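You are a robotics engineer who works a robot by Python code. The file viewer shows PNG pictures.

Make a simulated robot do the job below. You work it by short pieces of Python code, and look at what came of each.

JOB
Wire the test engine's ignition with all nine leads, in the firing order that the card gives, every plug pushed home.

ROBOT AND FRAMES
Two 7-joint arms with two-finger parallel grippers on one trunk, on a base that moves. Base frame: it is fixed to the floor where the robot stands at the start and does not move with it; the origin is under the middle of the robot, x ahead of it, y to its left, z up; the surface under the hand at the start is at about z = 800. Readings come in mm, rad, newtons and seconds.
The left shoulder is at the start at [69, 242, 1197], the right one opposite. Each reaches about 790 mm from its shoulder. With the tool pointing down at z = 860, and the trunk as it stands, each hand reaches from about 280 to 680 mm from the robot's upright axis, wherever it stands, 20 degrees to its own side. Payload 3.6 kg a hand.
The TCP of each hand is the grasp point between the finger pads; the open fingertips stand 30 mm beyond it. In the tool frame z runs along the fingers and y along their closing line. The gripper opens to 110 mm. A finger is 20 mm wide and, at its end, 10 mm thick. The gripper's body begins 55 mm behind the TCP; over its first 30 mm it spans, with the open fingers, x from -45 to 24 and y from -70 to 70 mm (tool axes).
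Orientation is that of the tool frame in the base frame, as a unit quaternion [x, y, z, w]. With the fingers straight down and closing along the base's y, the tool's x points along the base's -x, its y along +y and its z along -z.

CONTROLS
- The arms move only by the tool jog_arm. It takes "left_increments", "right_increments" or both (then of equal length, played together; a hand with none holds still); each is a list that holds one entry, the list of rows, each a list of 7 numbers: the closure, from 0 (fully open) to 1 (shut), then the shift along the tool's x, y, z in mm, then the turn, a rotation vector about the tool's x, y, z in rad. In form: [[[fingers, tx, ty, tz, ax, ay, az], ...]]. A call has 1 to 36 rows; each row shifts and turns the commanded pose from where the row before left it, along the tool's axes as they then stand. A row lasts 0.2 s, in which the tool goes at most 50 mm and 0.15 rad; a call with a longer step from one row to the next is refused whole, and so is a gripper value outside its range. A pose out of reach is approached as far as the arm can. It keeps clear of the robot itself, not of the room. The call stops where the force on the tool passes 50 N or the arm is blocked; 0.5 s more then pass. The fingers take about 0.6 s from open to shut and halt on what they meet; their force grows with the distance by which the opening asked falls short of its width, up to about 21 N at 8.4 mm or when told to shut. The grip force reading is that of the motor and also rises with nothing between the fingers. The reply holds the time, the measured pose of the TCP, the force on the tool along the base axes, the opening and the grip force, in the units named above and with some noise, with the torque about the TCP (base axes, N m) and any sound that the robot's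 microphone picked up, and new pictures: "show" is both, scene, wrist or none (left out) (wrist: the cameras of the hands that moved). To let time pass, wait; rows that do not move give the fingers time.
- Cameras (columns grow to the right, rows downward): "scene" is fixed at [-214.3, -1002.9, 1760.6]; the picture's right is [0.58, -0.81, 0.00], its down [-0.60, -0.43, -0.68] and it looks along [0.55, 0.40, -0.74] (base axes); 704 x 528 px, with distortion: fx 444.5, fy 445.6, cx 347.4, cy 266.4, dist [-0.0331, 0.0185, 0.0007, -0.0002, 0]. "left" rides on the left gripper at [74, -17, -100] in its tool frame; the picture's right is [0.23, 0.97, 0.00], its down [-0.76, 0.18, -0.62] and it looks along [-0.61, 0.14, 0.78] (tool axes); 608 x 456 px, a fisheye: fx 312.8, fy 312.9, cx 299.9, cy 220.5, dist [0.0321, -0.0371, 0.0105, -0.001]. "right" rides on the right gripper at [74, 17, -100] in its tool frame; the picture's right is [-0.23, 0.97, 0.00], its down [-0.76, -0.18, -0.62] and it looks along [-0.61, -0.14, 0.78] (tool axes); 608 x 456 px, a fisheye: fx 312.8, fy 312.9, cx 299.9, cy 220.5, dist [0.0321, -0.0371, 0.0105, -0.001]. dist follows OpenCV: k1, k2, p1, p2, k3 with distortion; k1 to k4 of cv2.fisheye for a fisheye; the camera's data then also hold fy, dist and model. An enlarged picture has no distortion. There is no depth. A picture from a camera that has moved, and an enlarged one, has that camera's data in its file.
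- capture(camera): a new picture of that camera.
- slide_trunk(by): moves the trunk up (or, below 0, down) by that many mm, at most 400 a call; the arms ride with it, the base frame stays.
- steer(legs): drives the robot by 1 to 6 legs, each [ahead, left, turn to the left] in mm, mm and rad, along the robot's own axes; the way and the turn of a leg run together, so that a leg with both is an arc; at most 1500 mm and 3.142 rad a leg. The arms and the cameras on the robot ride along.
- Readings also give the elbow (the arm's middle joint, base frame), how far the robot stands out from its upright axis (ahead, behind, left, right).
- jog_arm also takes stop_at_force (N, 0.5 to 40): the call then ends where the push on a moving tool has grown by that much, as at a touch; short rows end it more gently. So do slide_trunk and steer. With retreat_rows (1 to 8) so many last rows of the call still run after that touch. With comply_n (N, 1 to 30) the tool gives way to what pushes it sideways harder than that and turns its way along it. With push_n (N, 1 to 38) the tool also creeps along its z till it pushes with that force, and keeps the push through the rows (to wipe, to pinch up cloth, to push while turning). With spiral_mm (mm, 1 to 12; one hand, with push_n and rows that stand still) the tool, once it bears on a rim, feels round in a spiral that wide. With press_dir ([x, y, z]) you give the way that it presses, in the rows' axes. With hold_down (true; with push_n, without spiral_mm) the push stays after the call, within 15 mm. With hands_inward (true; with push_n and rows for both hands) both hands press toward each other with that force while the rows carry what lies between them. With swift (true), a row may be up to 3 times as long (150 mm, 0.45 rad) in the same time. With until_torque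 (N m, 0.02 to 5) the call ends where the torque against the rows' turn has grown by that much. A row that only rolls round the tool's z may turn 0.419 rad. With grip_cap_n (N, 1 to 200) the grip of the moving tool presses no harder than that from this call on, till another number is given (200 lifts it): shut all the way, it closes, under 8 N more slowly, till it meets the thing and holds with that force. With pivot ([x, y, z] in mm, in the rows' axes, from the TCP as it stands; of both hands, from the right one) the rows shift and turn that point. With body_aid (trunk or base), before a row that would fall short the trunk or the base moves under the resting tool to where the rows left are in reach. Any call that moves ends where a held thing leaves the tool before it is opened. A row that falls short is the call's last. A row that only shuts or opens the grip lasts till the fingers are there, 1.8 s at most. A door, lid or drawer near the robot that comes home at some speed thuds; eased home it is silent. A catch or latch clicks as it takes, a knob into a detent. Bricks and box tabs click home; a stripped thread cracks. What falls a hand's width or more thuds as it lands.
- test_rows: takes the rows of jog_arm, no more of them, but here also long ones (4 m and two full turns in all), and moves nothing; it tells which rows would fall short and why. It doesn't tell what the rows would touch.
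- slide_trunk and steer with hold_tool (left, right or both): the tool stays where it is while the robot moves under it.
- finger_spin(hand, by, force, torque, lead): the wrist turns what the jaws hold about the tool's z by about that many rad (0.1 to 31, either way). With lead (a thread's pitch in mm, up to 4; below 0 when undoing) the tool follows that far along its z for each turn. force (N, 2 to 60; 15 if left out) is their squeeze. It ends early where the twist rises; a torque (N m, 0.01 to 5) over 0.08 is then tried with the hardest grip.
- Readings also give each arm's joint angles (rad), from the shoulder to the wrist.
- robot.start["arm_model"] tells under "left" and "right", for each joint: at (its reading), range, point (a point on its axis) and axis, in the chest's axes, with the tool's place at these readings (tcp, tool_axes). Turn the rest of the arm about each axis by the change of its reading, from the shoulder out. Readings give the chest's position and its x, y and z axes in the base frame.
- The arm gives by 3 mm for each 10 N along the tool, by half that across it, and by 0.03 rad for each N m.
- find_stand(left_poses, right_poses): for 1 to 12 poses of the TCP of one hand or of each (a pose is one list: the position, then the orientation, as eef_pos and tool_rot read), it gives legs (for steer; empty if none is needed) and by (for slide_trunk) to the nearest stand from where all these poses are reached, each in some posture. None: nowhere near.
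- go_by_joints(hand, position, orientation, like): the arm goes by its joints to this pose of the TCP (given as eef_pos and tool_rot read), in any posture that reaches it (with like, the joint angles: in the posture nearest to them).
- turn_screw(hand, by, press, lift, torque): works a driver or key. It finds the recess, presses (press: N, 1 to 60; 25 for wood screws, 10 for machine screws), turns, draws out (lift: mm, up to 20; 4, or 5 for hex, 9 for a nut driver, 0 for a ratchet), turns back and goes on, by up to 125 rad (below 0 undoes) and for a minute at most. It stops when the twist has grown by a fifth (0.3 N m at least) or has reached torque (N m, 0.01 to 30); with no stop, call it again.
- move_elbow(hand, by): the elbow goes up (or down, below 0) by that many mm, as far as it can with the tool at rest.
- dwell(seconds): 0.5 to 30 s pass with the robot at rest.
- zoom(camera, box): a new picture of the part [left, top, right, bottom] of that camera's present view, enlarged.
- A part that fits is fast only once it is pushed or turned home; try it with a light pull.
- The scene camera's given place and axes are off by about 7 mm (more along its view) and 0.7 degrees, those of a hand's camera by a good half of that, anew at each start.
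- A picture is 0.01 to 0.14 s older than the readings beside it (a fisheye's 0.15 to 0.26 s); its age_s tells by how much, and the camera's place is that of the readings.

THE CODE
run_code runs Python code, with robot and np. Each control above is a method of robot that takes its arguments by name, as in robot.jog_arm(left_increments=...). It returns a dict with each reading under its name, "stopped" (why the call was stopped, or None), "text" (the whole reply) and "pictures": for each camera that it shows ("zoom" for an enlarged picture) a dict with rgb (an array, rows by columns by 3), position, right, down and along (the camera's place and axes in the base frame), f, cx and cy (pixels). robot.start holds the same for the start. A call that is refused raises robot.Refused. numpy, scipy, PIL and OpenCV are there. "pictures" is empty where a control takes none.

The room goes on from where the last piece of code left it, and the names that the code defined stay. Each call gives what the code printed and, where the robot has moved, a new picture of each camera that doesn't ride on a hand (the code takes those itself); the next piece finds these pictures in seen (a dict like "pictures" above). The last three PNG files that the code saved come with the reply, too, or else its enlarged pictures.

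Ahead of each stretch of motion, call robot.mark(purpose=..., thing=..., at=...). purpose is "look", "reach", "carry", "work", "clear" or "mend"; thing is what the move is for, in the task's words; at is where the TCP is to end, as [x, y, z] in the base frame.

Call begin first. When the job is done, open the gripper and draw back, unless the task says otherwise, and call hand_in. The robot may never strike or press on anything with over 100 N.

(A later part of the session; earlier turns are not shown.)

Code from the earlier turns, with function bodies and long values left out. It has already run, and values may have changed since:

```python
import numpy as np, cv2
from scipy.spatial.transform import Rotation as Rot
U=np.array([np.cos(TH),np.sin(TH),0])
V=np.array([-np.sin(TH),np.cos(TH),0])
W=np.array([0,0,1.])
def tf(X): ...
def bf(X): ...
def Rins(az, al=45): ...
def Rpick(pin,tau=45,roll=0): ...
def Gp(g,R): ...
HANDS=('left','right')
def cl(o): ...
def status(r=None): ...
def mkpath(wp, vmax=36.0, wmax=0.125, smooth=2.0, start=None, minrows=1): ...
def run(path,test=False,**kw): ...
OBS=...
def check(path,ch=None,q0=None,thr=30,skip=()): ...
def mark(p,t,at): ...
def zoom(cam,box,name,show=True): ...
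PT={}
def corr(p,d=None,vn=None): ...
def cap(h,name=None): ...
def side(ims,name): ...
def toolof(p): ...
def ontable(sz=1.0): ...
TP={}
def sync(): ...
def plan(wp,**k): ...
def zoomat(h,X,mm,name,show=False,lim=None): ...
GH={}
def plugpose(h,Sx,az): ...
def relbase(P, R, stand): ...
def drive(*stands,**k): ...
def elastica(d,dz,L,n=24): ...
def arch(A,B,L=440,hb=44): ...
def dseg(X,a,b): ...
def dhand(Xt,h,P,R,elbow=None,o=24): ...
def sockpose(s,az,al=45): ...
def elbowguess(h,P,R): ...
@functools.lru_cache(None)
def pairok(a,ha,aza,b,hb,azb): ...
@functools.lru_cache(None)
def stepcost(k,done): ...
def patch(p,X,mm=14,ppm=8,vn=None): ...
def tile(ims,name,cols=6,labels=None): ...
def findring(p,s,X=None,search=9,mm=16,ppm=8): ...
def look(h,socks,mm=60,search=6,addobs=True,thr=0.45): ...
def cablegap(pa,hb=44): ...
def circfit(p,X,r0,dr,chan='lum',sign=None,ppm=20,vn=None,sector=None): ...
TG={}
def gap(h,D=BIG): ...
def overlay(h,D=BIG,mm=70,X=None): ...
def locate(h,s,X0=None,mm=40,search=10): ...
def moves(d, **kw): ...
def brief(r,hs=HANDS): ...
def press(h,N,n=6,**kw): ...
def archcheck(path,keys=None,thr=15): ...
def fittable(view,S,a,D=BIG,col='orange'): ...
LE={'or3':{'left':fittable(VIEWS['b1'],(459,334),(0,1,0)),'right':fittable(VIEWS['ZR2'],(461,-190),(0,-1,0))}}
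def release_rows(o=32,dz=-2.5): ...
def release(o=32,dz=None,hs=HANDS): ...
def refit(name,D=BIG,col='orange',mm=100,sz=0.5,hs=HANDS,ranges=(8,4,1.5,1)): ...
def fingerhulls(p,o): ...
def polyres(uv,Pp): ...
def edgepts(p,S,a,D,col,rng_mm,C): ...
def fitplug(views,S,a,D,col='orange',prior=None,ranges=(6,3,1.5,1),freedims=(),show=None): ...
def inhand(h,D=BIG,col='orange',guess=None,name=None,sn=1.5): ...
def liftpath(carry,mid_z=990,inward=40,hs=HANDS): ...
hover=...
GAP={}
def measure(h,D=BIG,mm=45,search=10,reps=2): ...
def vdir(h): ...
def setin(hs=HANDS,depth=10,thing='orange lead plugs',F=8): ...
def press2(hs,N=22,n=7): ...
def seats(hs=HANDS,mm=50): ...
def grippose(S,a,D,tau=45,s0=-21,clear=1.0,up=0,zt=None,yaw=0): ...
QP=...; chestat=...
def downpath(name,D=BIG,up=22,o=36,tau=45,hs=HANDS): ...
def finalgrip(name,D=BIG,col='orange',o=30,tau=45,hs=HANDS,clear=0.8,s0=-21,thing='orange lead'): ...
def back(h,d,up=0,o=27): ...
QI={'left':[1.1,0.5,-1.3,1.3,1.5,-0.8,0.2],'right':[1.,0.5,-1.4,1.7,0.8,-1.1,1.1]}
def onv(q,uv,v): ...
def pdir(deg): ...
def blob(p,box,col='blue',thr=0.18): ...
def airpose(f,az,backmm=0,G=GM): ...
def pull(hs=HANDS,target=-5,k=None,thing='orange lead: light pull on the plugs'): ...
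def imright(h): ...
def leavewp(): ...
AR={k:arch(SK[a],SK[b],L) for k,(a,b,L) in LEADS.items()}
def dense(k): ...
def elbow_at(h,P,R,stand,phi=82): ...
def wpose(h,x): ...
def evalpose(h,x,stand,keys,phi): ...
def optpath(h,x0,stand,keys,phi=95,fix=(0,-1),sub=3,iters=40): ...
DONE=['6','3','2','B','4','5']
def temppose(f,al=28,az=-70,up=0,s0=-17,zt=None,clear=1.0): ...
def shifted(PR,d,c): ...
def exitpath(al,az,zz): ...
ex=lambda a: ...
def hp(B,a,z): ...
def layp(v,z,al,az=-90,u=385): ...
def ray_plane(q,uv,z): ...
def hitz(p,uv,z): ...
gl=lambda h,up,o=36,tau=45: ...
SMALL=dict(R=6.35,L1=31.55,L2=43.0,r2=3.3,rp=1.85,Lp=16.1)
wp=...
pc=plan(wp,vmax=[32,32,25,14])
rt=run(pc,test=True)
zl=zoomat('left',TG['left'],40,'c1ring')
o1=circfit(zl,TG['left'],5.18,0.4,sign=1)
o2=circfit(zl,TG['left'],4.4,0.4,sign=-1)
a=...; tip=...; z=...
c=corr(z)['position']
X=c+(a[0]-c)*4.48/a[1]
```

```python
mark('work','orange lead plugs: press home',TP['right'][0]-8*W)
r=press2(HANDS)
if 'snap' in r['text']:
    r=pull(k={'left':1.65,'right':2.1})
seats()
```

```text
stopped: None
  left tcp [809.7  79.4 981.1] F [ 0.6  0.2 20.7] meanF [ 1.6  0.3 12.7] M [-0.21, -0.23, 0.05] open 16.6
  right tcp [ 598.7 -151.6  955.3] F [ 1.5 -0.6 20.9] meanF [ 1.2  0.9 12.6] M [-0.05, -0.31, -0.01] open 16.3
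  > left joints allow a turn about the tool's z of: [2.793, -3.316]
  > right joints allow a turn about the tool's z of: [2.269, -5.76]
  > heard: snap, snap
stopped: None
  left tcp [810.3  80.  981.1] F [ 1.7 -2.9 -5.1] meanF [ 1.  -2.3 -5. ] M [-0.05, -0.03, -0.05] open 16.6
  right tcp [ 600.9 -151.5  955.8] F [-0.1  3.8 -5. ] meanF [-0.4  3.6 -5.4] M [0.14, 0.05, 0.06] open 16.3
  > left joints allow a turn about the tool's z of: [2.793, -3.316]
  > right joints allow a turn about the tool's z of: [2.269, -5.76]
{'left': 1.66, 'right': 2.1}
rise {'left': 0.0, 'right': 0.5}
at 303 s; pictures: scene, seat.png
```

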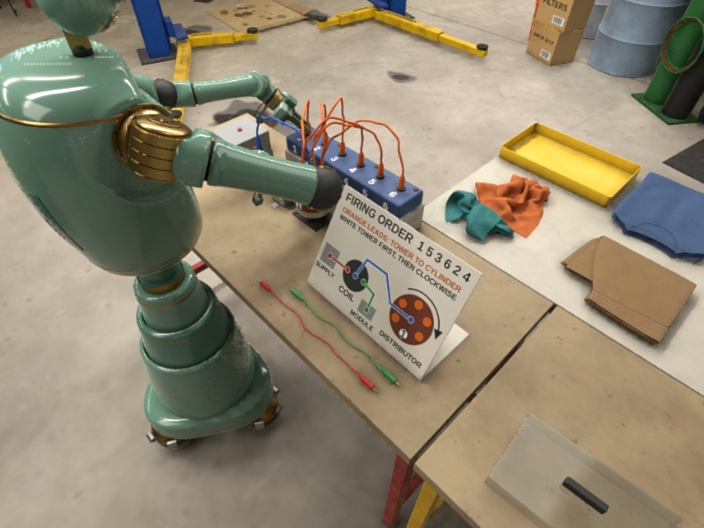

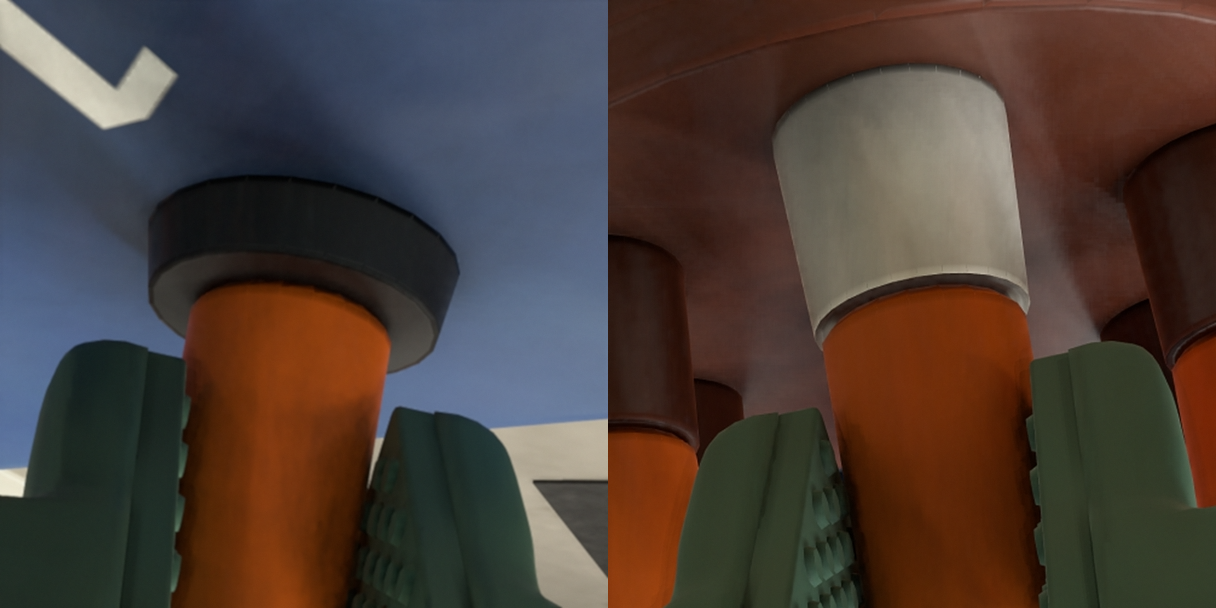

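```python
DONE.append('1');print('1' in AR)
print(OBS.keys()); print(QI,QP)
LE['red']={'left':dict(S=bf([362.25,-263.2,806.35]),a=V.copy()),'right':dict(S=bf([356,-708,806.35]),a=-V.copy())}
LE['green']={'left':dict(S=bf([405,-355,806.35]),a=V.copy()),'right':dict(S=bf([406,-733,806.35]),a=-V.copy())}
for st_ in [(-30,-485,0),(-80,-485,0)]:
  for yl,yr in[(0,0),(10,10),(-10,-10),(15,15),(-15,-15),(-10,10),(10,-10)]:
    p={h:[(*grippose(LE['red'][h]['S'],LE['red'][h]['a'],SMALL,yaw=y),cl(26))]*2 for h,y in(('left',yl),('right',yr))}
    print(st_,yl,yr,end=' ');check(p,chestat(st_),QP,thr=40,skip=('table',))
```

```text
True
dict_keys(['table', 'engine', 'dist', 'module', 'coil', 'supply', 'card'])
{'left': [1.1, 0.5, -1.3, 1.3, 1.5, -0.8, 0.2], 'right': [1.0, 0.5, -1.4, 1.7, 0.8, -1.1, 1.1]} {'left': [1.08, 0.2, -2.0, 1.2, 1.6, -2.0, 0.4], 'right': [1.08, 0.2, -2.0, 1.2, 1.6, -2.0, 0.4]}
(-30, -485, 0) 0 0 check 1 {('left', 'body', 'card'): (36.0, 0), 'hands': (-10.0, 1)}
(-30, -485, 0) 10 10 check 1 {('left', 'body', 'card'): (24.2, 1), 'hands': (8.6, 1)}
(-30, -485, 0) -10 -10 check 1 {('right', 'body', 'card'): (29.6, 0), 'hands': (3.3, 1)}
(-30, -485, 0) 15 15 check 1 {('left', 'body', 'card'): (19.5, 1), 'hands': (26.6, 0)}
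(-30, -485, 0) -15 -15 check 1 {('right', 'body', 'card'): (24.5, 1), 'hands': (19.7, 0)}
(-30, -485, 0) -10 10 check 1 {'hands': (-5.5, 0)}
(-30, -485, 0) 10 -10 check 1 {('left', 'body', 'card'): (24.2, 1), ('right', 'body', 'card'): (29.6, 0), 'hands': (-5.5, 0)}
(-80, -485, 0) 0 0 check 1 {('left', 'body', 'card'): (36.0, 0), 'hands': (-10.0, 1)}
(-80, -485, 0) 10 10 check 1 {('left', 'body', 'card'): (24.2, 1), 'hands': (8.6, 1)}
(-80, -485, 0) -10 -10 check 1 {('right', 'body', 'card'): (29.6, 0), 'hands': (3.3, 1)}
(-80, -485, 0) 15 15 check 1 {('left', 'body', 'card'): (19.5, 1), 'hands': (26.6, 0)}
(-80, -485, 0) -15 -15 check 1 {('right', 'body', 'card'): (24.5, 1), 'hands': (19.7, 0)}
(-80, -485, 0) -10 10 check 1 {'hands': (-5.5, 0)}
(-80, -485, 0) 10 -10 check 1 {('left', 'body', 'card'): (24.2, 1), ('right', 'body', 'card'): (29.6, 0), 'hands': (-5.5, 0)}
at 303 s; pictures: none, as the robot has not moved
```

```python
STAND=(-40,-485,0);TAU=36
p={h:[(*grippose(LE['red'][h]['S'],LE['red'][h]['a'],SMALL,tau=TAU),cl(26))]*2 for h in HANDS};check(p,chestat(STAND),QP,thr=45,skip=('table',))
sync()
pre={'left':Gp([335,-262,1045],Rpick(V,22)),'right':Gp([335,-708,1045],Rpick(-V,22))}
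prer={h:relbase(*pre[h],STAND) for h in HANDS}
Rm=Rot.from_matrix([Rins(45),prer['left'][1]]).mean().as_matrix()
wp={'left':[back('left',45,0,27),back('left',100,20,27),(bf([690,195,1150]),Rins(48),cl(30)),(bf([600,200,1125]),Rm,cl(34)),(*prer['left'],cl(34))],
    'right':[back('right',45,0,27),back('right',100,20,27),(bf([520,-190,1070]),Rot.from_matrix([TP['right'][1],prer['right'][1]]).mean(weights=[2,1]).as_matrix(),cl(30)),(bf([530,-235,1075]),Rot.from_matrix([TP['right'][1],prer['right'][1]]).mean(weights=[1,2]).as_matrix(),cl(34)),(*prer['right'],cl(34))]}
pr=plan(wp,vmax=[20,32,38,38,38]);q=check(pr);archcheck(pr,thr=30);print(q);run(pr,test=True)
def drivecheck(poses,q,st0_,st1,n=8,cl_={'left':.7,'right':.7},thr=45):
    for t in np.linspace(0,1,n):
        s=np.array(st0_)*(1-t)+np.array(st1)*t;d=bf([s[0]-st0_[0],s[1]-st0_[1],0])
        p={h:[(poses[h][0]+d,poses[h][1],cl_[h])] for h in HANDS};print(s.round(0),end=' ');check(p,chestat(s),q,thr=thr)
        archcheck(p,thr=thr) if t<0.3 or t>0.7 else None
drivecheck(prer,q,(167.4,-51.7,0),STAND)
```

```text
check 1 {('left', 'body', 'card'): (42.4, 0), 'hands': (44.5, 1)}
check 23 {('left', 'finger', 'engine'): (9.6, 0), ('right', 'finger', 'dist'): (6.8, 0), 'hands': (169.7, 23)}
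arches {('left', '1'): (-10.7, 0, [824.0, 64.0, 971.0]), ('left', 'B'): (29.1, 3, [656.0, 89.0, 1053.0]), ('right', 'B'): (19.9, 0, [657.0, -148.0, 945.0]), ('right', '4'): (8.3, 0, [638.0, -181.0, 945.0]), ('right', '5'): (9.9, 0, [638.0, -115.0, 945.0]), ('right', '1'): (-12.3, 1, [620.0, -148.0, 945.0])}
{'left': array([ 1.41,  0.69, -1.56,  2.08,  2.25, -2.48,  0.77]), 'right': array([ 1.68,  0.68, -1.88,  2.09,  2.12, -2.08,  0.56])}
23 rows: every row is in reach
[167. -52.   0.] check 0 {'hands': (169.7, 0)}
arches {('right', '4'): (42.5, 0, [650.0, -182.0, 1090.0])}
[ 138. -114.    0.] check 0 {'hands': (169.7, 0)}
arches {}
[ 108. -176.    0.] check 0 {'hands': (169.7, 0)}
arches {}
[  79. -237.    0.] check 0 {'hands': (169.7, 0)}
[  49. -299.    0.] check 0 {'hands': (169.7, 0)}
[  19. -361.    0.] check 0 {'hands': (169.7, 0)}
arches {}
[ -10. -423.    0.] check 0 {'hands': (169.7, 0)}
arches {}
[ -40. -485.    0.] check 0 {'hands': (169.7, 0)}
arches {}
at 303 s; pictures: scene
```

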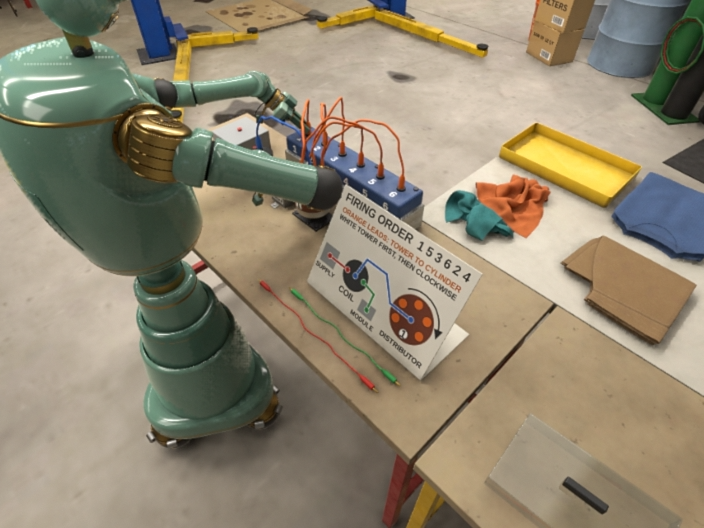

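```python
mark('clear','orange lead',prer['right'][0])
r=release(26);sync()
wp['left'][:2]=[back('left',45,0,26),back('left',100,20,27)];wp['right'][:2]=[back('right',45,0,26),back('right',100,20,27)]
pr=plan(wp,vmax=[20,32,38,38,38]);r=run(pr);status(r)
L=cap('left','l8');Rr=cap('right','r8')
zc=zoomat('left',PT['cc'],150,'coil8');zs=zoom('scene',[230,80,430,230],'sc8',False)
side([L['rgb'],zc['rgb'],zs['rgb']],'hands.png')
if not r['stopped']:
    mark('reach','red lead',pre['right'][0]);r=drive(STAND);status(r)
    side([cap('left','l9')['rgb'],cap('right','r9')['rgb']],'hands2.png')
```

```text
left tcp(t) [ 546.6  160.  1070.6] F [-0.3  0.9  0.5] open 33.3 gf 0.1 q [ 1.43  0.68 -1.58  2.06  2.24 -2.44  0.74] el [ 464.  366. 1264.]
right tcp(t) [ 541.8 -265.7 1065.9] F [-0.4 -0.2 -1.1] open 33.6 gf 0.0 q [ 1.67  0.68 -1.87  2.09  2.11 -2.09  0.56] el [ 470. -468. 1319.]
base [167.4 -51.7] -0.2 chest z 1317.6 t 308.7
left tcp(t) [ 339.5 -266.9 1068.6] F [-0.2  0.4 -0.5] open 33.3 gf 0.0 q [ 1.43  0.68 -1.58  2.06  2.23 -2.44  0.74] el [ 257.  -62. 1265.]
right tcp(t) [ 334.2 -691.2 1066.3] F [ 0.5  0.2 -0.2] open 33.6 gf 0.0 q [ 1.67  0.68 -1.87  2.09  2.11 -2.09  0.56] el [ 261. -895. 1317.]
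base [ -37.4 -475. ] 0.4 chest z 1318.0 t 312.5
at 312 s; pictures: scene, hands.png, hands2.png
```

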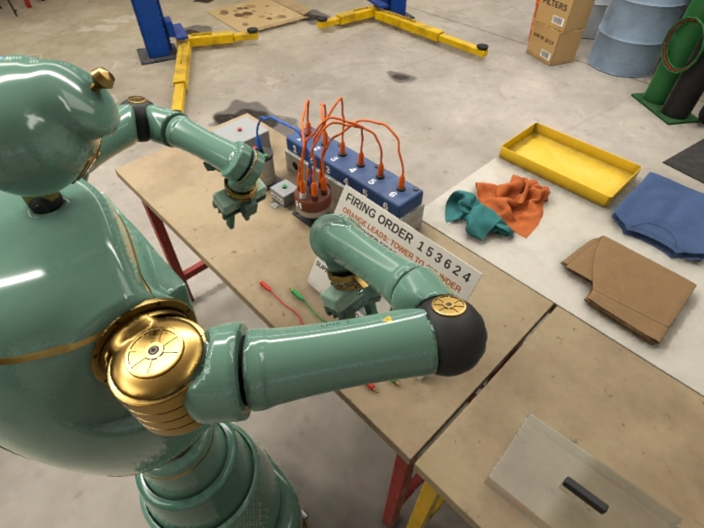

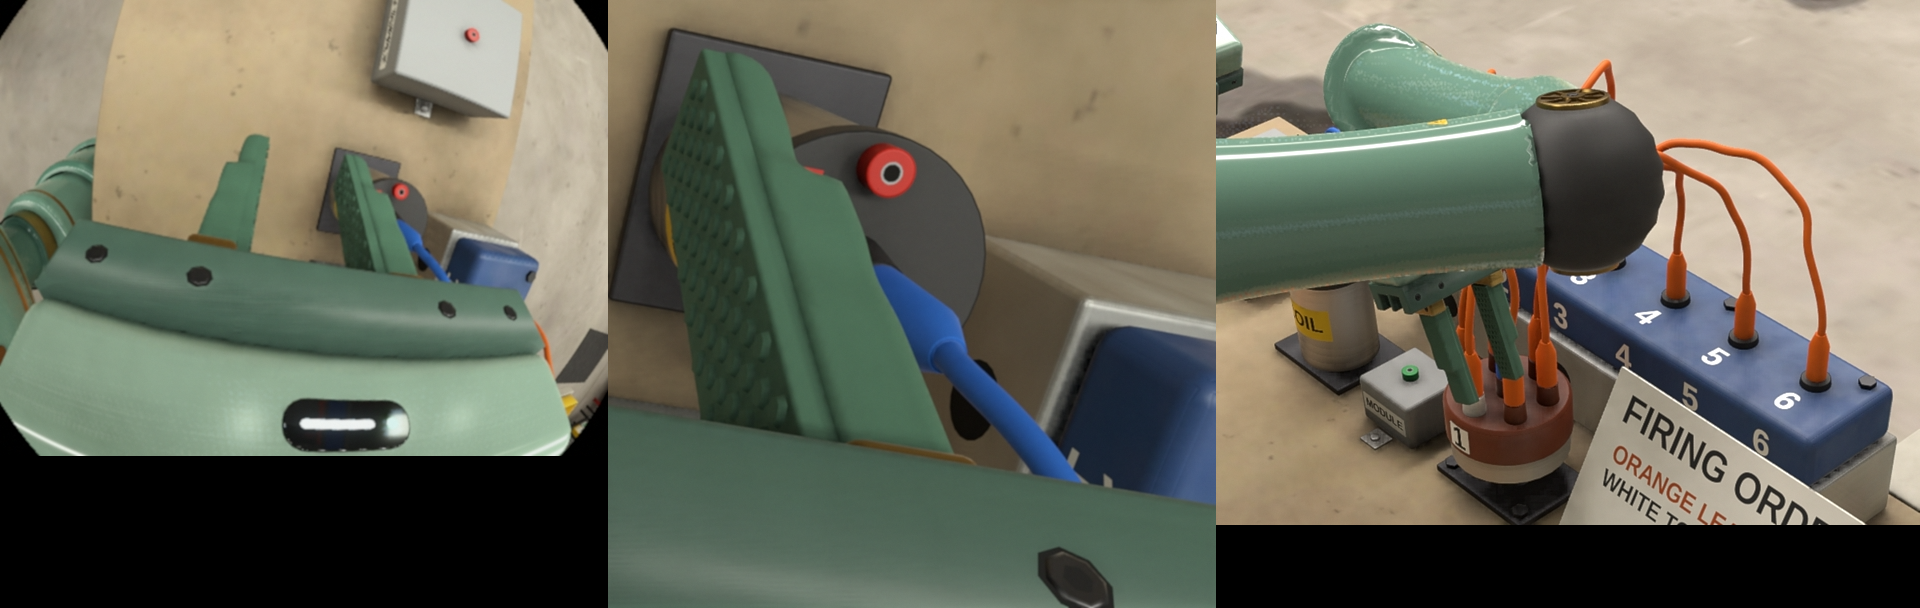

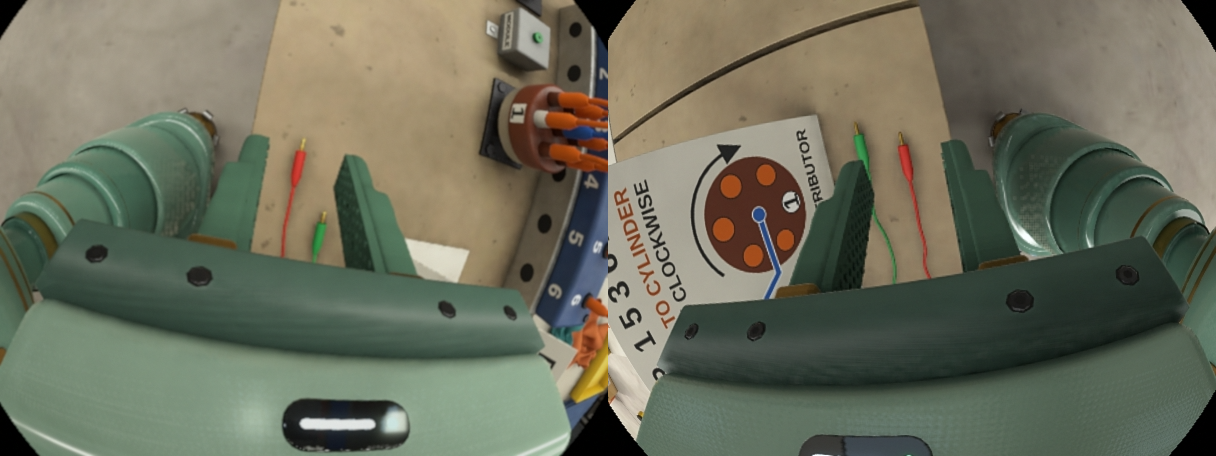

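```python
i1=refit('red',SMALL,'red',mm=110,sz=0.3,ranges=(8,4,1.5,1));i2=refit('green',SMALL,'green',mm=110,sz=0.3,ranges=(6,3,1.5,1))
side(i1+i2[:1],'fit.png')
YAW={'left':0,'right':0}
pd=downpath('red',SMALL,o=30,tau=TAU);check(pd,thr=45);run(pd,test=True)
```

```text
left plug [ 361.49 -259.3   806.3 ] [0.01 1.   0.  ] 155 0.1 change [-0.76  3.9  -0.05]
right plug [ 357.77 -707.21  806.34] [-0.01 -1.    0.  ] 155 0.11 change [ 1.77  0.79 -0.01]
left plug [ 406.3  -343.21  806.28] [-0.    1.    0.01] 151 0.14 change [ 1.3  11.79 -0.07]
right plug [ 407.45 -731.9   806.32] [-0. -1.  0.] 125 0.13 change [ 1.45  1.1  -0.03]
check 9 {'hands': (47.5, 9), ('left', 'finger', 'table'): (23.0, 9), ('right', 'finger', 'table'): (23.0, 9)}
9 rows: every row is in reach
at 312 s; pictures: scene, fit.png
```

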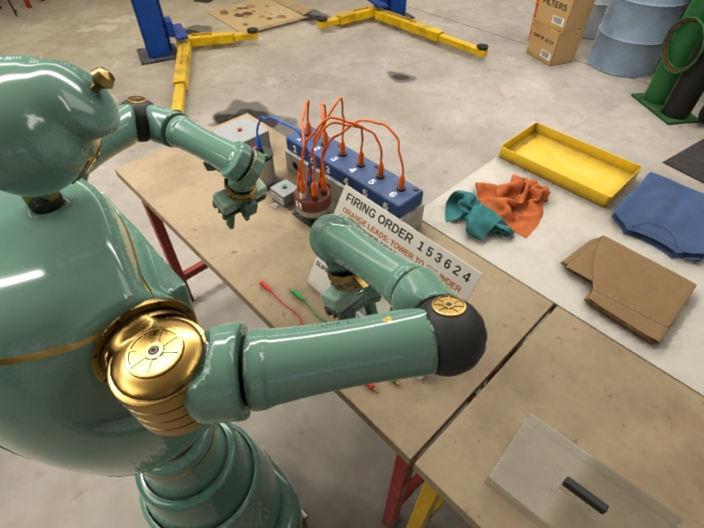

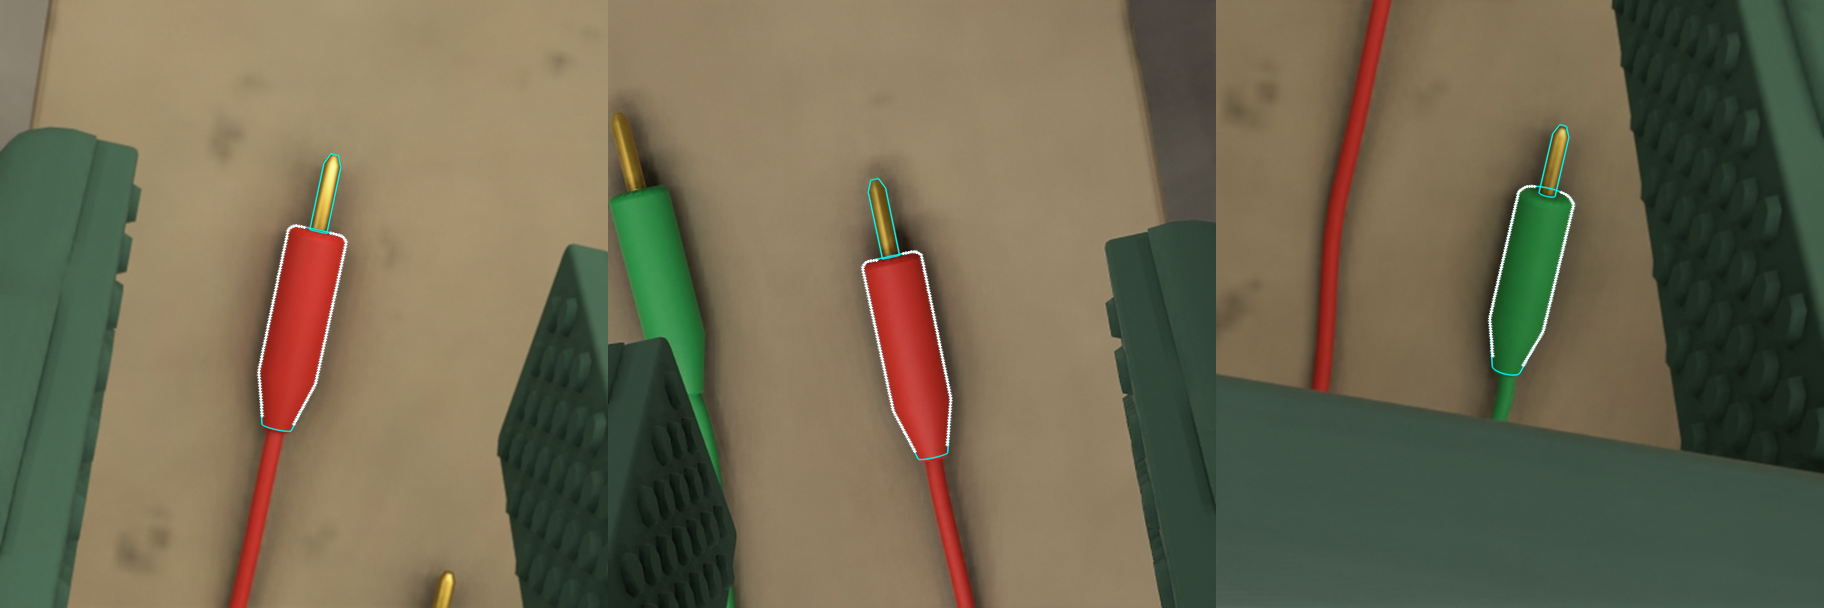

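```python
mark('reach','red lead',pd['right'][-1][0]);r=run(pd);brief(r)
ims=[]
for h in HANDS:
    f0=LE['red'][h];z=zoomat(h,f0['S']-14*f0['a'],75,'redc'+h)
    f=fitplug([z],f0['S'],f0['a'],SMALL,'red',prior=ontable(0.1),ranges=(6,3,1.5,1),freedims=('R','L1','L2','r2'));print(h,tf(f['S']),tf(f['a']),{k:round(float(v),2) for k,v in f['D'].items()},f['n'],f['rms']);ims.append(f['ims'][0])
    g=fitplug([z],f['S'],f['a'],SMALL,'red',prior=ontable(10),ranges=(3,1.5,1));print('  free depth',tf(g['S']),g['rms']);LE['red'][h]=g
side(ims,'fit.png')
```

```text
stopped: None
  left tcp [ 361.5 -291.8  853.1] F [-0.8  0.4 -0.4] meanF None M [0.02, 0.03, 0.0] open 30.4
  right tcp [ 358.4 -678.1  851.4] F [-0.2  0.3  0.1] meanF None M [-0.03, 0.03, 0.0] open 30.0
  > left joints allow a turn about the tool's z of: [3.316, -3.316]
  > right joints allow a turn about the tool's z of: [2.618, -3.316]
left [ 361.77 -264.67  806.36] [ 0.01  1.   -0.  ] {'R': 6.36, 'L1': 31.74, 'L2': 42.95, 'r2': 3.13, 'rp': 1.85, 'Lp': 16.1} 156 0.08
  free depth [ 361.78 -264.62  806.25] 0.2
right [ 358.17 -706.84  806.37] [-0.01 -1.   -0.  ] {'R': 6.37, 'L1': 31.17, 'L2': 42.9, 'r2': 2.95, 'rp': 1.85, 'Lp': 16.1} 156 0.1
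  free depth [ 358.24 -707.07  805.65] 0.42
at 315 s; pictures: scene, fit.png
```

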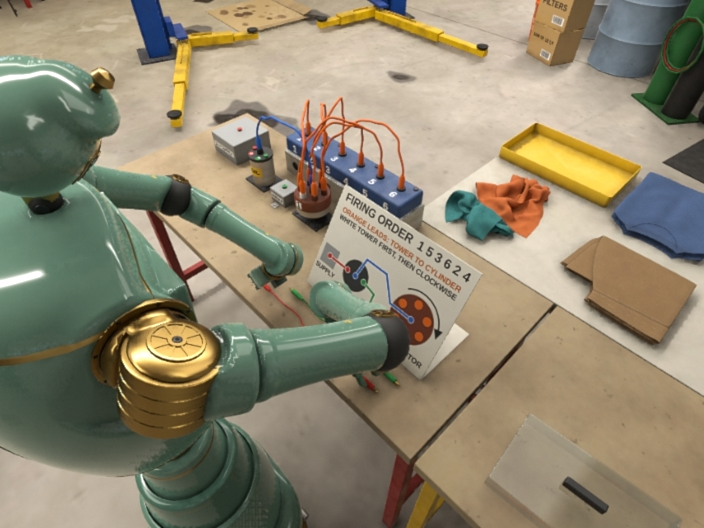

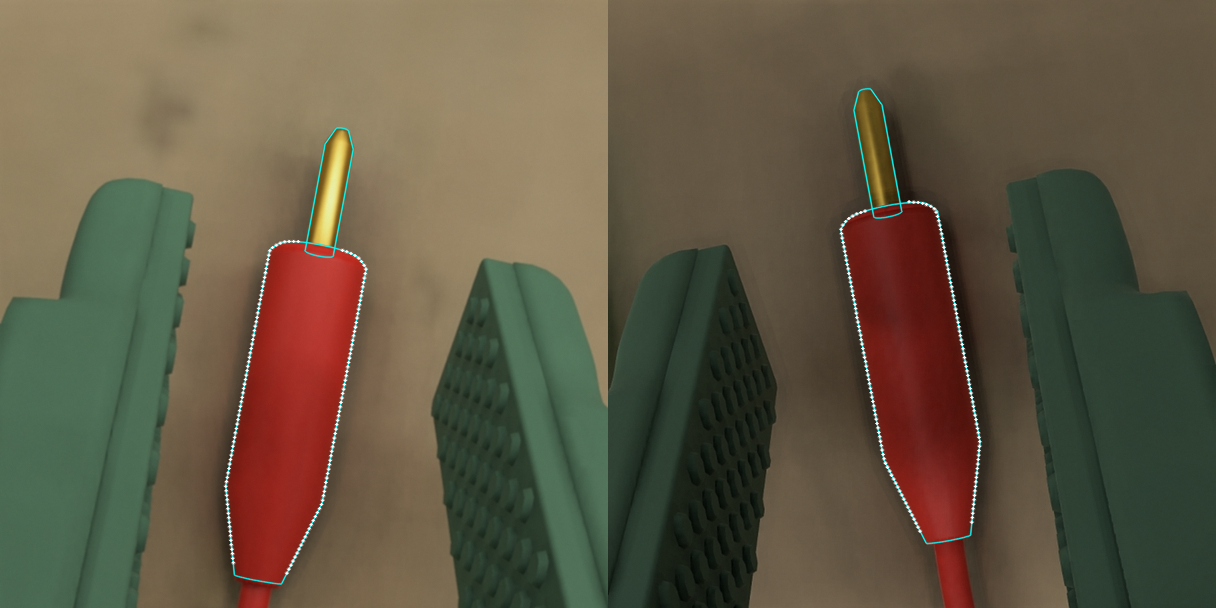

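```python
SMALL=dict(R=6.36,L1=31.5,L2=43.0,r2=3.05,rp=1.85,Lp=16.0)
r=finalgrip('red',SMALL,'red',o=24,tau=TAU,clear=0.5,s0=-22,thing='red lead')
```

```text
left plug [ 361.72 -264.73  806.55] [ 0.01  1.   -0.  ] 156 0.13 change [-0.06 -0.11  0.3 ]
right plug [ 358.28 -707.08  805.54] [-0.01 -1.    0.  ] 156 0.21 change [ 0.05 -0.01 -0.11]
left step [  1.3   -3.87 -22.8 ]
right step [  0.1    1.33 -20.45]
stopped: None
  left tcp [ 362.9 -294.2  832. ] F [ 0.1  0.1 -0.1] meanF None M [0.0, 0.0, -0.01] open 24.4
  right tcp [ 358.3 -677.5  833.6] F [-0.1 -0.2 -0.3] meanF None M [0.0, -0.03, 0.03] open 23.6
  > left joints allow a turn about the tool's z of: [3.316, -2.618]
  > right joints allow a turn about the tool's z of: [2.618, -3.316]
stopped: None
  left tcp [ 363.  -294.2  832.1] F [0.3 0.7 0.5] meanF [-0.5  0.2  0.5] M [0.01, -0.01, -0.02] open 11.9
  right tcp [ 358.6 -677.6  833.4] F [-0.  -0.3  0.9] meanF [-0.3 -0.1  0.6] M [0.0, 0.0, -0.04] open 11.5
  > left joints allow a turn about the tool's z of: [3.316, -2.618]
  > right joints allow a turn about the tool's z of: [2.618, -3.316]
left in hand: shoulder [10.14 -0.16 37.38] angle 53.9 0.2 tip [23.07 -0.11 46.81] 87 0.24
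right in hand: shoulder [10.3   0.21 38.27] angle 54.0 0.2 tip [23.25  0.26 47.66] 87 0.23
at 317 s; pictures: scene, down.png, fit.png
```

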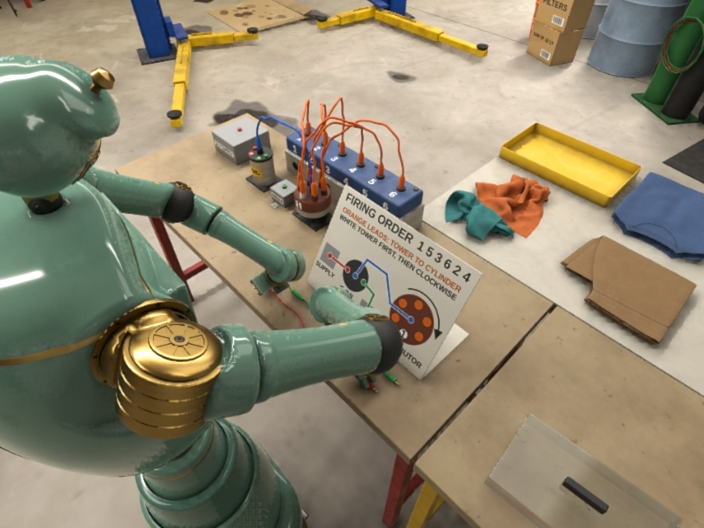

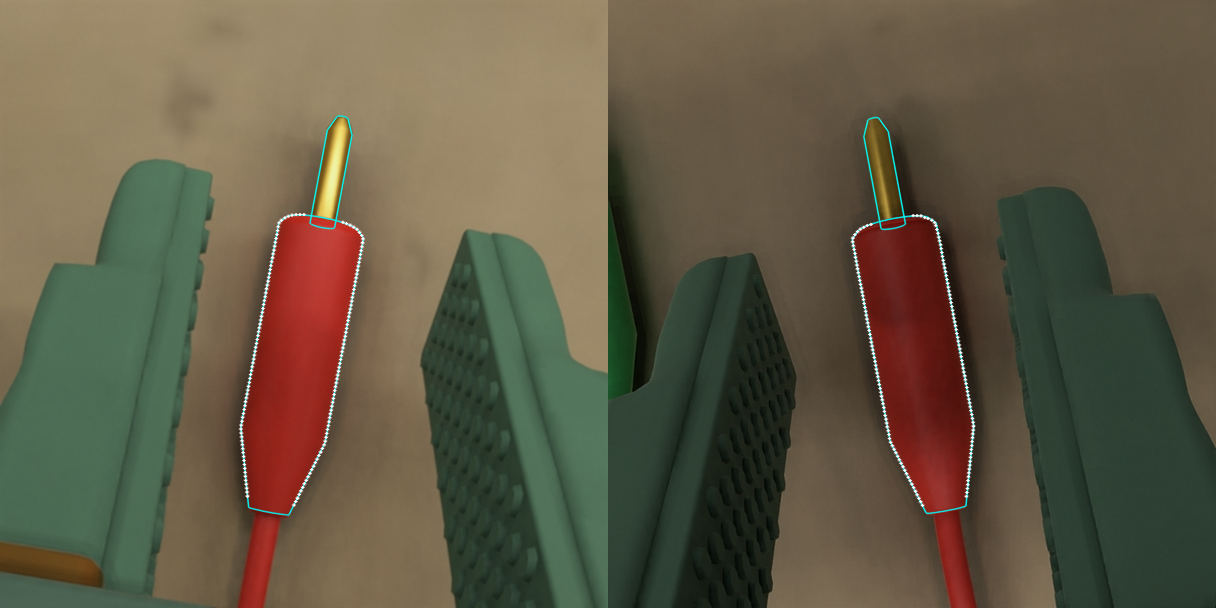

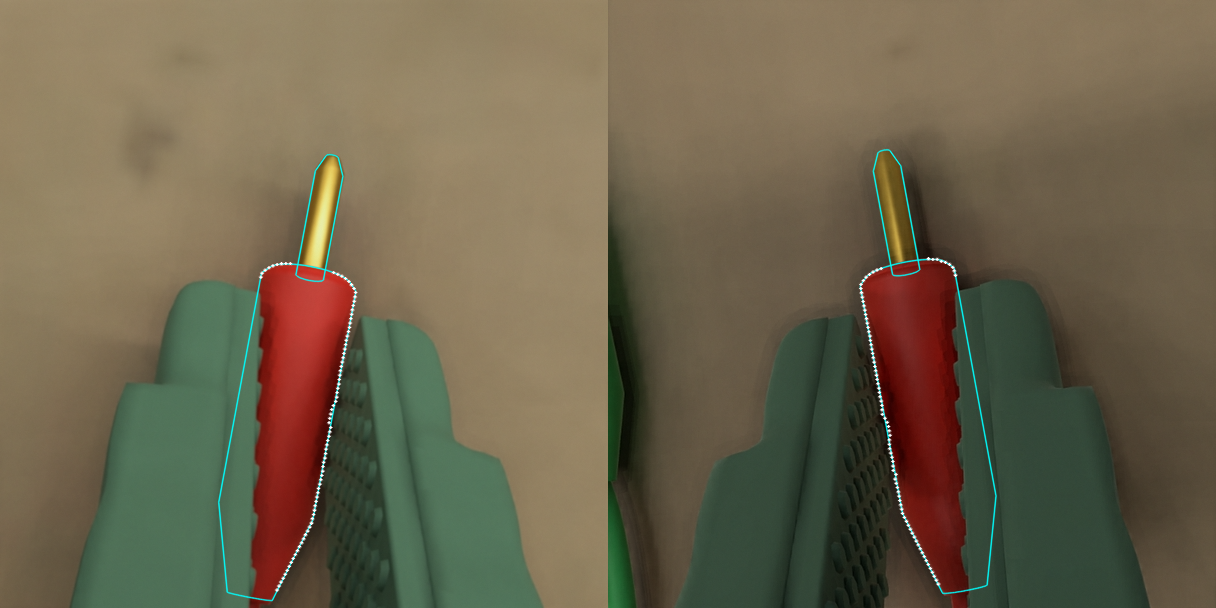

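```python
JOB={'left':('sup',52),'right':('cr',16)}
for STAND in [(110,250,0),(110,300,0),(80,280,0)]:
    cw={'left':plugpose('left',bf([620,395,1000]),40),'right':plugpose('right',bf([575,165,1000]),12)}
    carry={h:relbase(*cw[h],STAND) for h in HANDS}
    pl=liftpath(carry,mid_z=960);q=check(pl,thr=40);print(cablegap(pl));run(pl,test=True)
    wp={'left':[plugpose('left',bf([690,365,975]),50),hover('left',35),hover('left',8),hover('left',-16)],
        'right':[plugpose('right',bf([632,160,990]),16),hover('right',35),hover('right',8),hover('right',-16)]}
    pc=mkpath(wp,start={h:(*cw[h],1.) for h in HANDS},vmax=[30,25,14,14]);q2=check(pc,chestat(STAND),q,thr=40);archcheck(pc,thr=25);print(STAND,q,q2)
```

```text
check 25 {('left', 'finger', 'table'): (0.7, 0), ('right', 'finger', 'table'): (2.0, 0), 'hands': (39.2, 2)}
[356, 355, 351, 344, 334, 324, 314, 306, 298, 290, 283, 277, 271, 266, 261, 256, 252, 249, 246, 243, 241, 239, 237, 236, 235, 234]
25 rows: every row is in reach
check 11 {'hands': (97.5, 11), ('right', 'finger', 'coil'): (-7.9, 11), ('left', 'finger', 'supply'): (10.6, 11), ('left', 'cam', 'supply'): (37.2, 11)}
arches {('right', 'B'): (3.2, 11, [656.0, 122.0, 945.0])}
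(110, 250, 0) {'left': array([ 0.48,  0.8 , -0.7 ,  1.99,  1.01, -0.93,  0.39]), 'right': array([ 0.89,  0.38, -1.43,  2.04,  0.75, -2.27,  2.37])} {'left': array([ 0.72,  0.41, -0.86,  1.12,  1.56, -0.71, -0.61]), 'right': array([ 0.97,  0.32, -1.57,  1.59,  0.56, -1.8 ,  2.3 ])}
check 25 {('left', 'finger', 'table'): (0.7, 0), ('right', 'finger', 'table'): (2.0, 0), 'hands': (39.2, 2)}
[356, 355, 351, 344, 334, 324, 314, 306, 298, 290, 283, 277, 271, 266, 261, 256, 252, 249, 246, 243, 241, 239, 237, 236, 235, 234]
25 rows: every row is in reach
check 11 {'hands': (97.5, 11), ('right', 'finger', 'coil'): (-7.9, 11), ('left', 'finger', 'supply'): (10.6, 11), ('left', 'cam', 'supply'): (37.2, 11)}
arches {('right', 'B'): (3.2, 11, [656.0, 122.0, 945.0])}
(110, 300, 0) {'left': array([ 0.51,  0.66, -0.75,  1.98,  0.9 , -1.04,  0.5 ]), 'right': array([ 0.87,  0.55, -1.41,  2.14,  0.69, -2.16,  2.3 ])} {'left': array([ 0.76,  0.32, -0.92,  1.1 ,  1.43, -0.66, -0.49]), 'right': array([ 0.93,  0.47, -1.52,  1.68,  0.5 , -1.73,  2.23])}
check 25 {('left', 'finger', 'table'): (0.7, 0), ('right', 'finger', 'table'): (2.0, 0), 'hands': (39.2, 2)}
[356, 355, 351, 344, 334, 324, 314, 306, 298, 290, 283, 277, 271, 266, 261, 256, 252, 249, 246, 243, 241, 239, 237, 236, 235, 234]
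25 rows: every row is in reach
check 11 {'hands': (97.5, 11), ('right', 'finger', 'coil'): (-7.9, 11), ('left', 'finger', 'supply'): (10.6, 11), ('left', 'cam', 'supply'): (37.2, 11)}
arches {('right', 'B'): (3.2, 11, [656.0, 122.0, 945.0])}
(80, 280, 0) {'left': array([ 0.56,  0.66, -0.73,  1.87,  1.  , -0.98,  0.37]), 'right': array([ 0.92,  0.47, -1.41,  2.01,  0.7 , -2.09,  2.25])} {'left': array([ 0.81,  0.25, -0.82,  0.9 ,  1.58, -0.73, -0.72]), 'right': array([ 0.98,  0.37, -1.52,  1.53,  0.5 , -1.65,  2.18])}
at 317 s; pictures: scene
```

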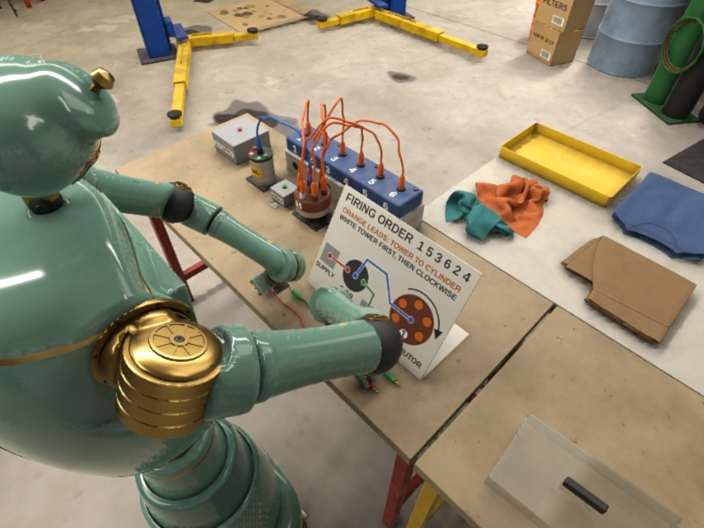

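```python
JOB={'left':('sup',52),'right':('cr',33)};STAND=(120,280,0)
cw={'left':plugpose('left',bf([625,405,1000]),42),'right':plugpose('right',bf([580,180,1000]),24)}
carry={h:relbase(*cw[h],STAND) for h in HANDS}
pl=liftpath(carry,mid_z=960);q=check(pl,thr=40);rt=run(pl,test=True)
wp={'left':[plugpose('left',bf([690,368,975]),50),hover('left',35),hover('left',8),hover('left',-16)],
    'right':[plugpose('right',bf([634,166,990]),32),hover('right',35),hover('right',8),hover('right',-16)]}
pc=mkpath(wp,start={h:(*cw[h],1.) for h in HANDS},vmax=[30,25,14,14]);q2=check(pc,chestat(STAND),q,thr=40);archcheck(pc,thr=25);print(q,q2)
drivecheck(carry,q,(-37.4,-475,0),STAND,n=10,cl_={'left':1,'right':1},thr=60)
```

```text
check 26 {('left', 'finger', 'table'): (0.7, 0), ('right', 'finger', 'table'): (2.0, 0), 'hands': (39.3, 2)}
26 rows: every row is in reach
check 11 {'hands': (70.4, 7), ('right', 'finger', 'coil'): (-7.9, 11), ('left', 'finger', 'supply'): (10.6, 11), ('left', 'cam', 'supply'): (37.2, 11)}
arches {('right', 'B'): (5.5, 8, [656.0, 122.0, 971.0])}
{'left': array([ 0.48,  0.76, -0.71,  1.99,  1.01, -0.96,  0.38]), 'right': array([ 0.87,  0.31, -1.41,  1.97,  0.97, -2.6 ,  2.71])} {'left': array([ 0.71,  0.38, -0.88,  1.17,  1.43, -0.69, -0.49]), 'right': array([ 0.98,  0.26, -1.56,  1.5 ,  0.78, -2.1 ,  2.62])}
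[ -37. -475.    0.] check 0 {'hands': (100.9, 0)}
arches {}
[ -20. -391.    0.] check 0 {'hands': (100.9, 0)}
arches {}
[  -2. -307.    0.] check 0 {'hands': (100.9, 0)}
arches {}
[  15. -223.    0.] check 0 {'hands': (100.9, 0)}
[  33. -139.    0.] check 0 {'hands': (100.9, 0)}
[ 50. -56.   0.] check 0 {'hands': (100.9, 0)}
[68. 28.  0.] check 0 {'hands': (100.9, 0)}
[ 85. 112.   0.] check 0 {'hands': (100.9, 0)}
arches {}
[103. 196.   0.] check 0 {'hands': (100.9, 0)}
arches {}
[120. 280.   0.] check 0 {'hands': (100.9, 0)}
arches {}
at 317 s; pictures: scene
```

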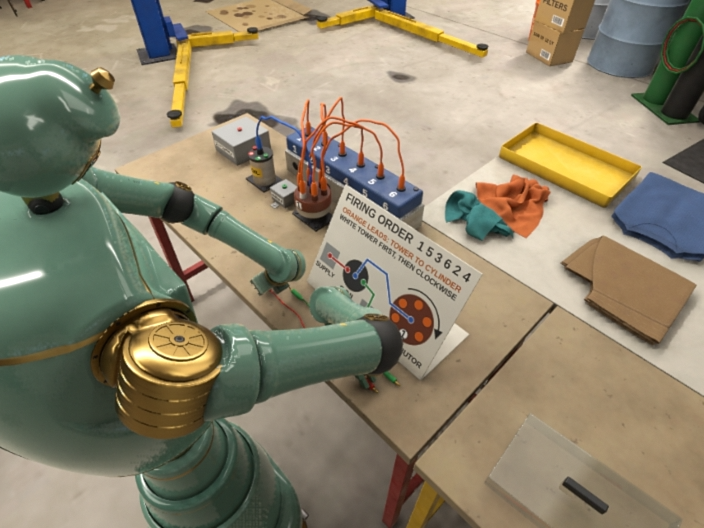

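```python
print([j['range'] for j in robot.start['arm_model']['right']['joints']] if 'joints' in robot.start['arm_model']['right'] else robot.start['arm_model']['right'])
cw['right']=plugpose('right',bf([580,175,1000]),15);carry={h:relbase(*cw[h],STAND) for h in HANDS}
pl=liftpath(carry,mid_z=960);rt=run(pl,test=True)
if 'every row' in rt['text']:
    mark('carry','red lead to the supply and the coil',carry['right'][0]);r=run(pl);status(r)
    ims=[inhand(h,SMALL,'red')['ims'][0] for h in HANDS];side(ims,'fit.png')
    if not r['stopped']:
        mark('carry','red lead to the supply and the coil',cw['right'][0]);r=drive(STAND);status(r)
        side([cap(h)['rgb'] for h in HANDS],'hands.png')
```

```text
{'at': [0.33458, 2.37522, 0.07941, 2.23838, 2.8599, -1.58284, 0.97773], 'range': [[-1.15192, 2.96706], [-0.40143, 2.56563], [-2.56563, 2.56563], [0.03491, 2.51327], [-2.86234, 2.86234], [-2.86234, 2.86234], [-3.00197, 3.00197]], 'point': [[19.5, -173.5, 0.2], [19.5, -241.5, 0.3], [-2.7, -306.4, 63.9], [-27.5, -456.2, 223.6], [64.1, -427.3, 234.7], [234.8, -334.5, 210.6], [242.3, -334.4, 156.1]], 'axis': [[0.0, -1.0, 0.0002], [-0.9444, 0.0, -0.3287], [-0.2369, -0.6934, 0.6805], [-0.3022, 0.7183, 0.6267], [0.8718, 0.4742, -0.1231], [0.7802, -0.4828, -0.3977], [0.1364, 0.0005, -0.9907]], 'slides': [False, False, False, False, False, False, False], 'tcp': [260.7, -334.4, 22.4], 'tool_axes': [[-0.9907, -0.0013, -0.1364], [-0.0013, 1.0, 0.0003], [0.1364, 0.0005, -0.9907]], 'A': array([[ 0.  , -1.  ,  0.  ],
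       [-0.94,  0.  , -0.33],
       [-0.24, -0.69,  0.68],
       [-0.3 ,  0.72,  0.63],
       [ 0.87,  0.47, -0.12],
       [ 0.78, -0.48, -0.4 ],
       [ 0.14,  0.  , -0.99]]), 'P': array([[  19.5, -173.5,    0.2],
       [  19.5, -241.5,    0.3],
       [  -2.7, -306.4,   63.9],
       [ -27.5, -456.2,  223.6],
       [  64.1, -427.3,  234.7],
       [ 234.8, -334.5,  210.6],
       [ 242.3, -334.4,  156.1]]), 'Rg': array([[-1.15,  2.97],
       [-0.4 ,  2.57],
       [-2.57,  2.57],
       [ 0.03,  2.51],
       [-2.86,  2.86],
       [-2.86,  2.86],
       [-3.  ,  3.  ]]), 'TR': array([[-0.99, -0.  ,  0.14],
       [-0.  ,  1.  ,  0.  ],
       [-0.14,  0.  , -0.99]])}
25 rows: every row is in reach
left tcp(t) [ 448.7 -332.2 1031.2] F [-0.5  0.   0.5] open 11.9 gf 20.6 q [ 0.48  0.76 -0.71  2.    1.01 -0.95  0.38] el [ 125.  -35. 1110.]
right tcp(t) [ 398.8 -570.9 1031.5] F [-0.4  0.1  0.2] open 11.5 gf 21.3 q [ 0.84  0.41 -1.39  2.07  0.77 -2.35  2.42] el [ 216. -818. 1109.]
base [ -37.3 -474.8] 0.4 chest z 1318.2 t 322.5
left in hand: shoulder [10.18 -0.23 37.04] angle 53.7 0.3 tip [23.08 -0.14 46.51] 73 0.23
right in hand: shoulder [10.32  0.1  38.6 ] angle 54.1 -0.2 tip [23.27  0.03 48.  ] 86 0.09
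left tcp(t) [ 625.   432.5 1029.9] F [ 0.8  0.5 -0.5] open 11.9 gf 20.9 q [ 0.48  0.76 -0.71  2.    1.01 -0.96  0.38] el [ 303.  732. 1103.]
right tcp(t) [ 570.7  194.6 1032.4] F [ 0.5  0.1 -1. ] open 11.5 gf 21.0 q [ 0.84  0.41 -1.39  2.07  0.77 -2.35  2.41] el [ 381.  -49. 1111.]
base [132.9 295.7] -1.0 chest z 1319.1 t 327.0
at 327 s; pictures: scene, fit.png, hands.png
```

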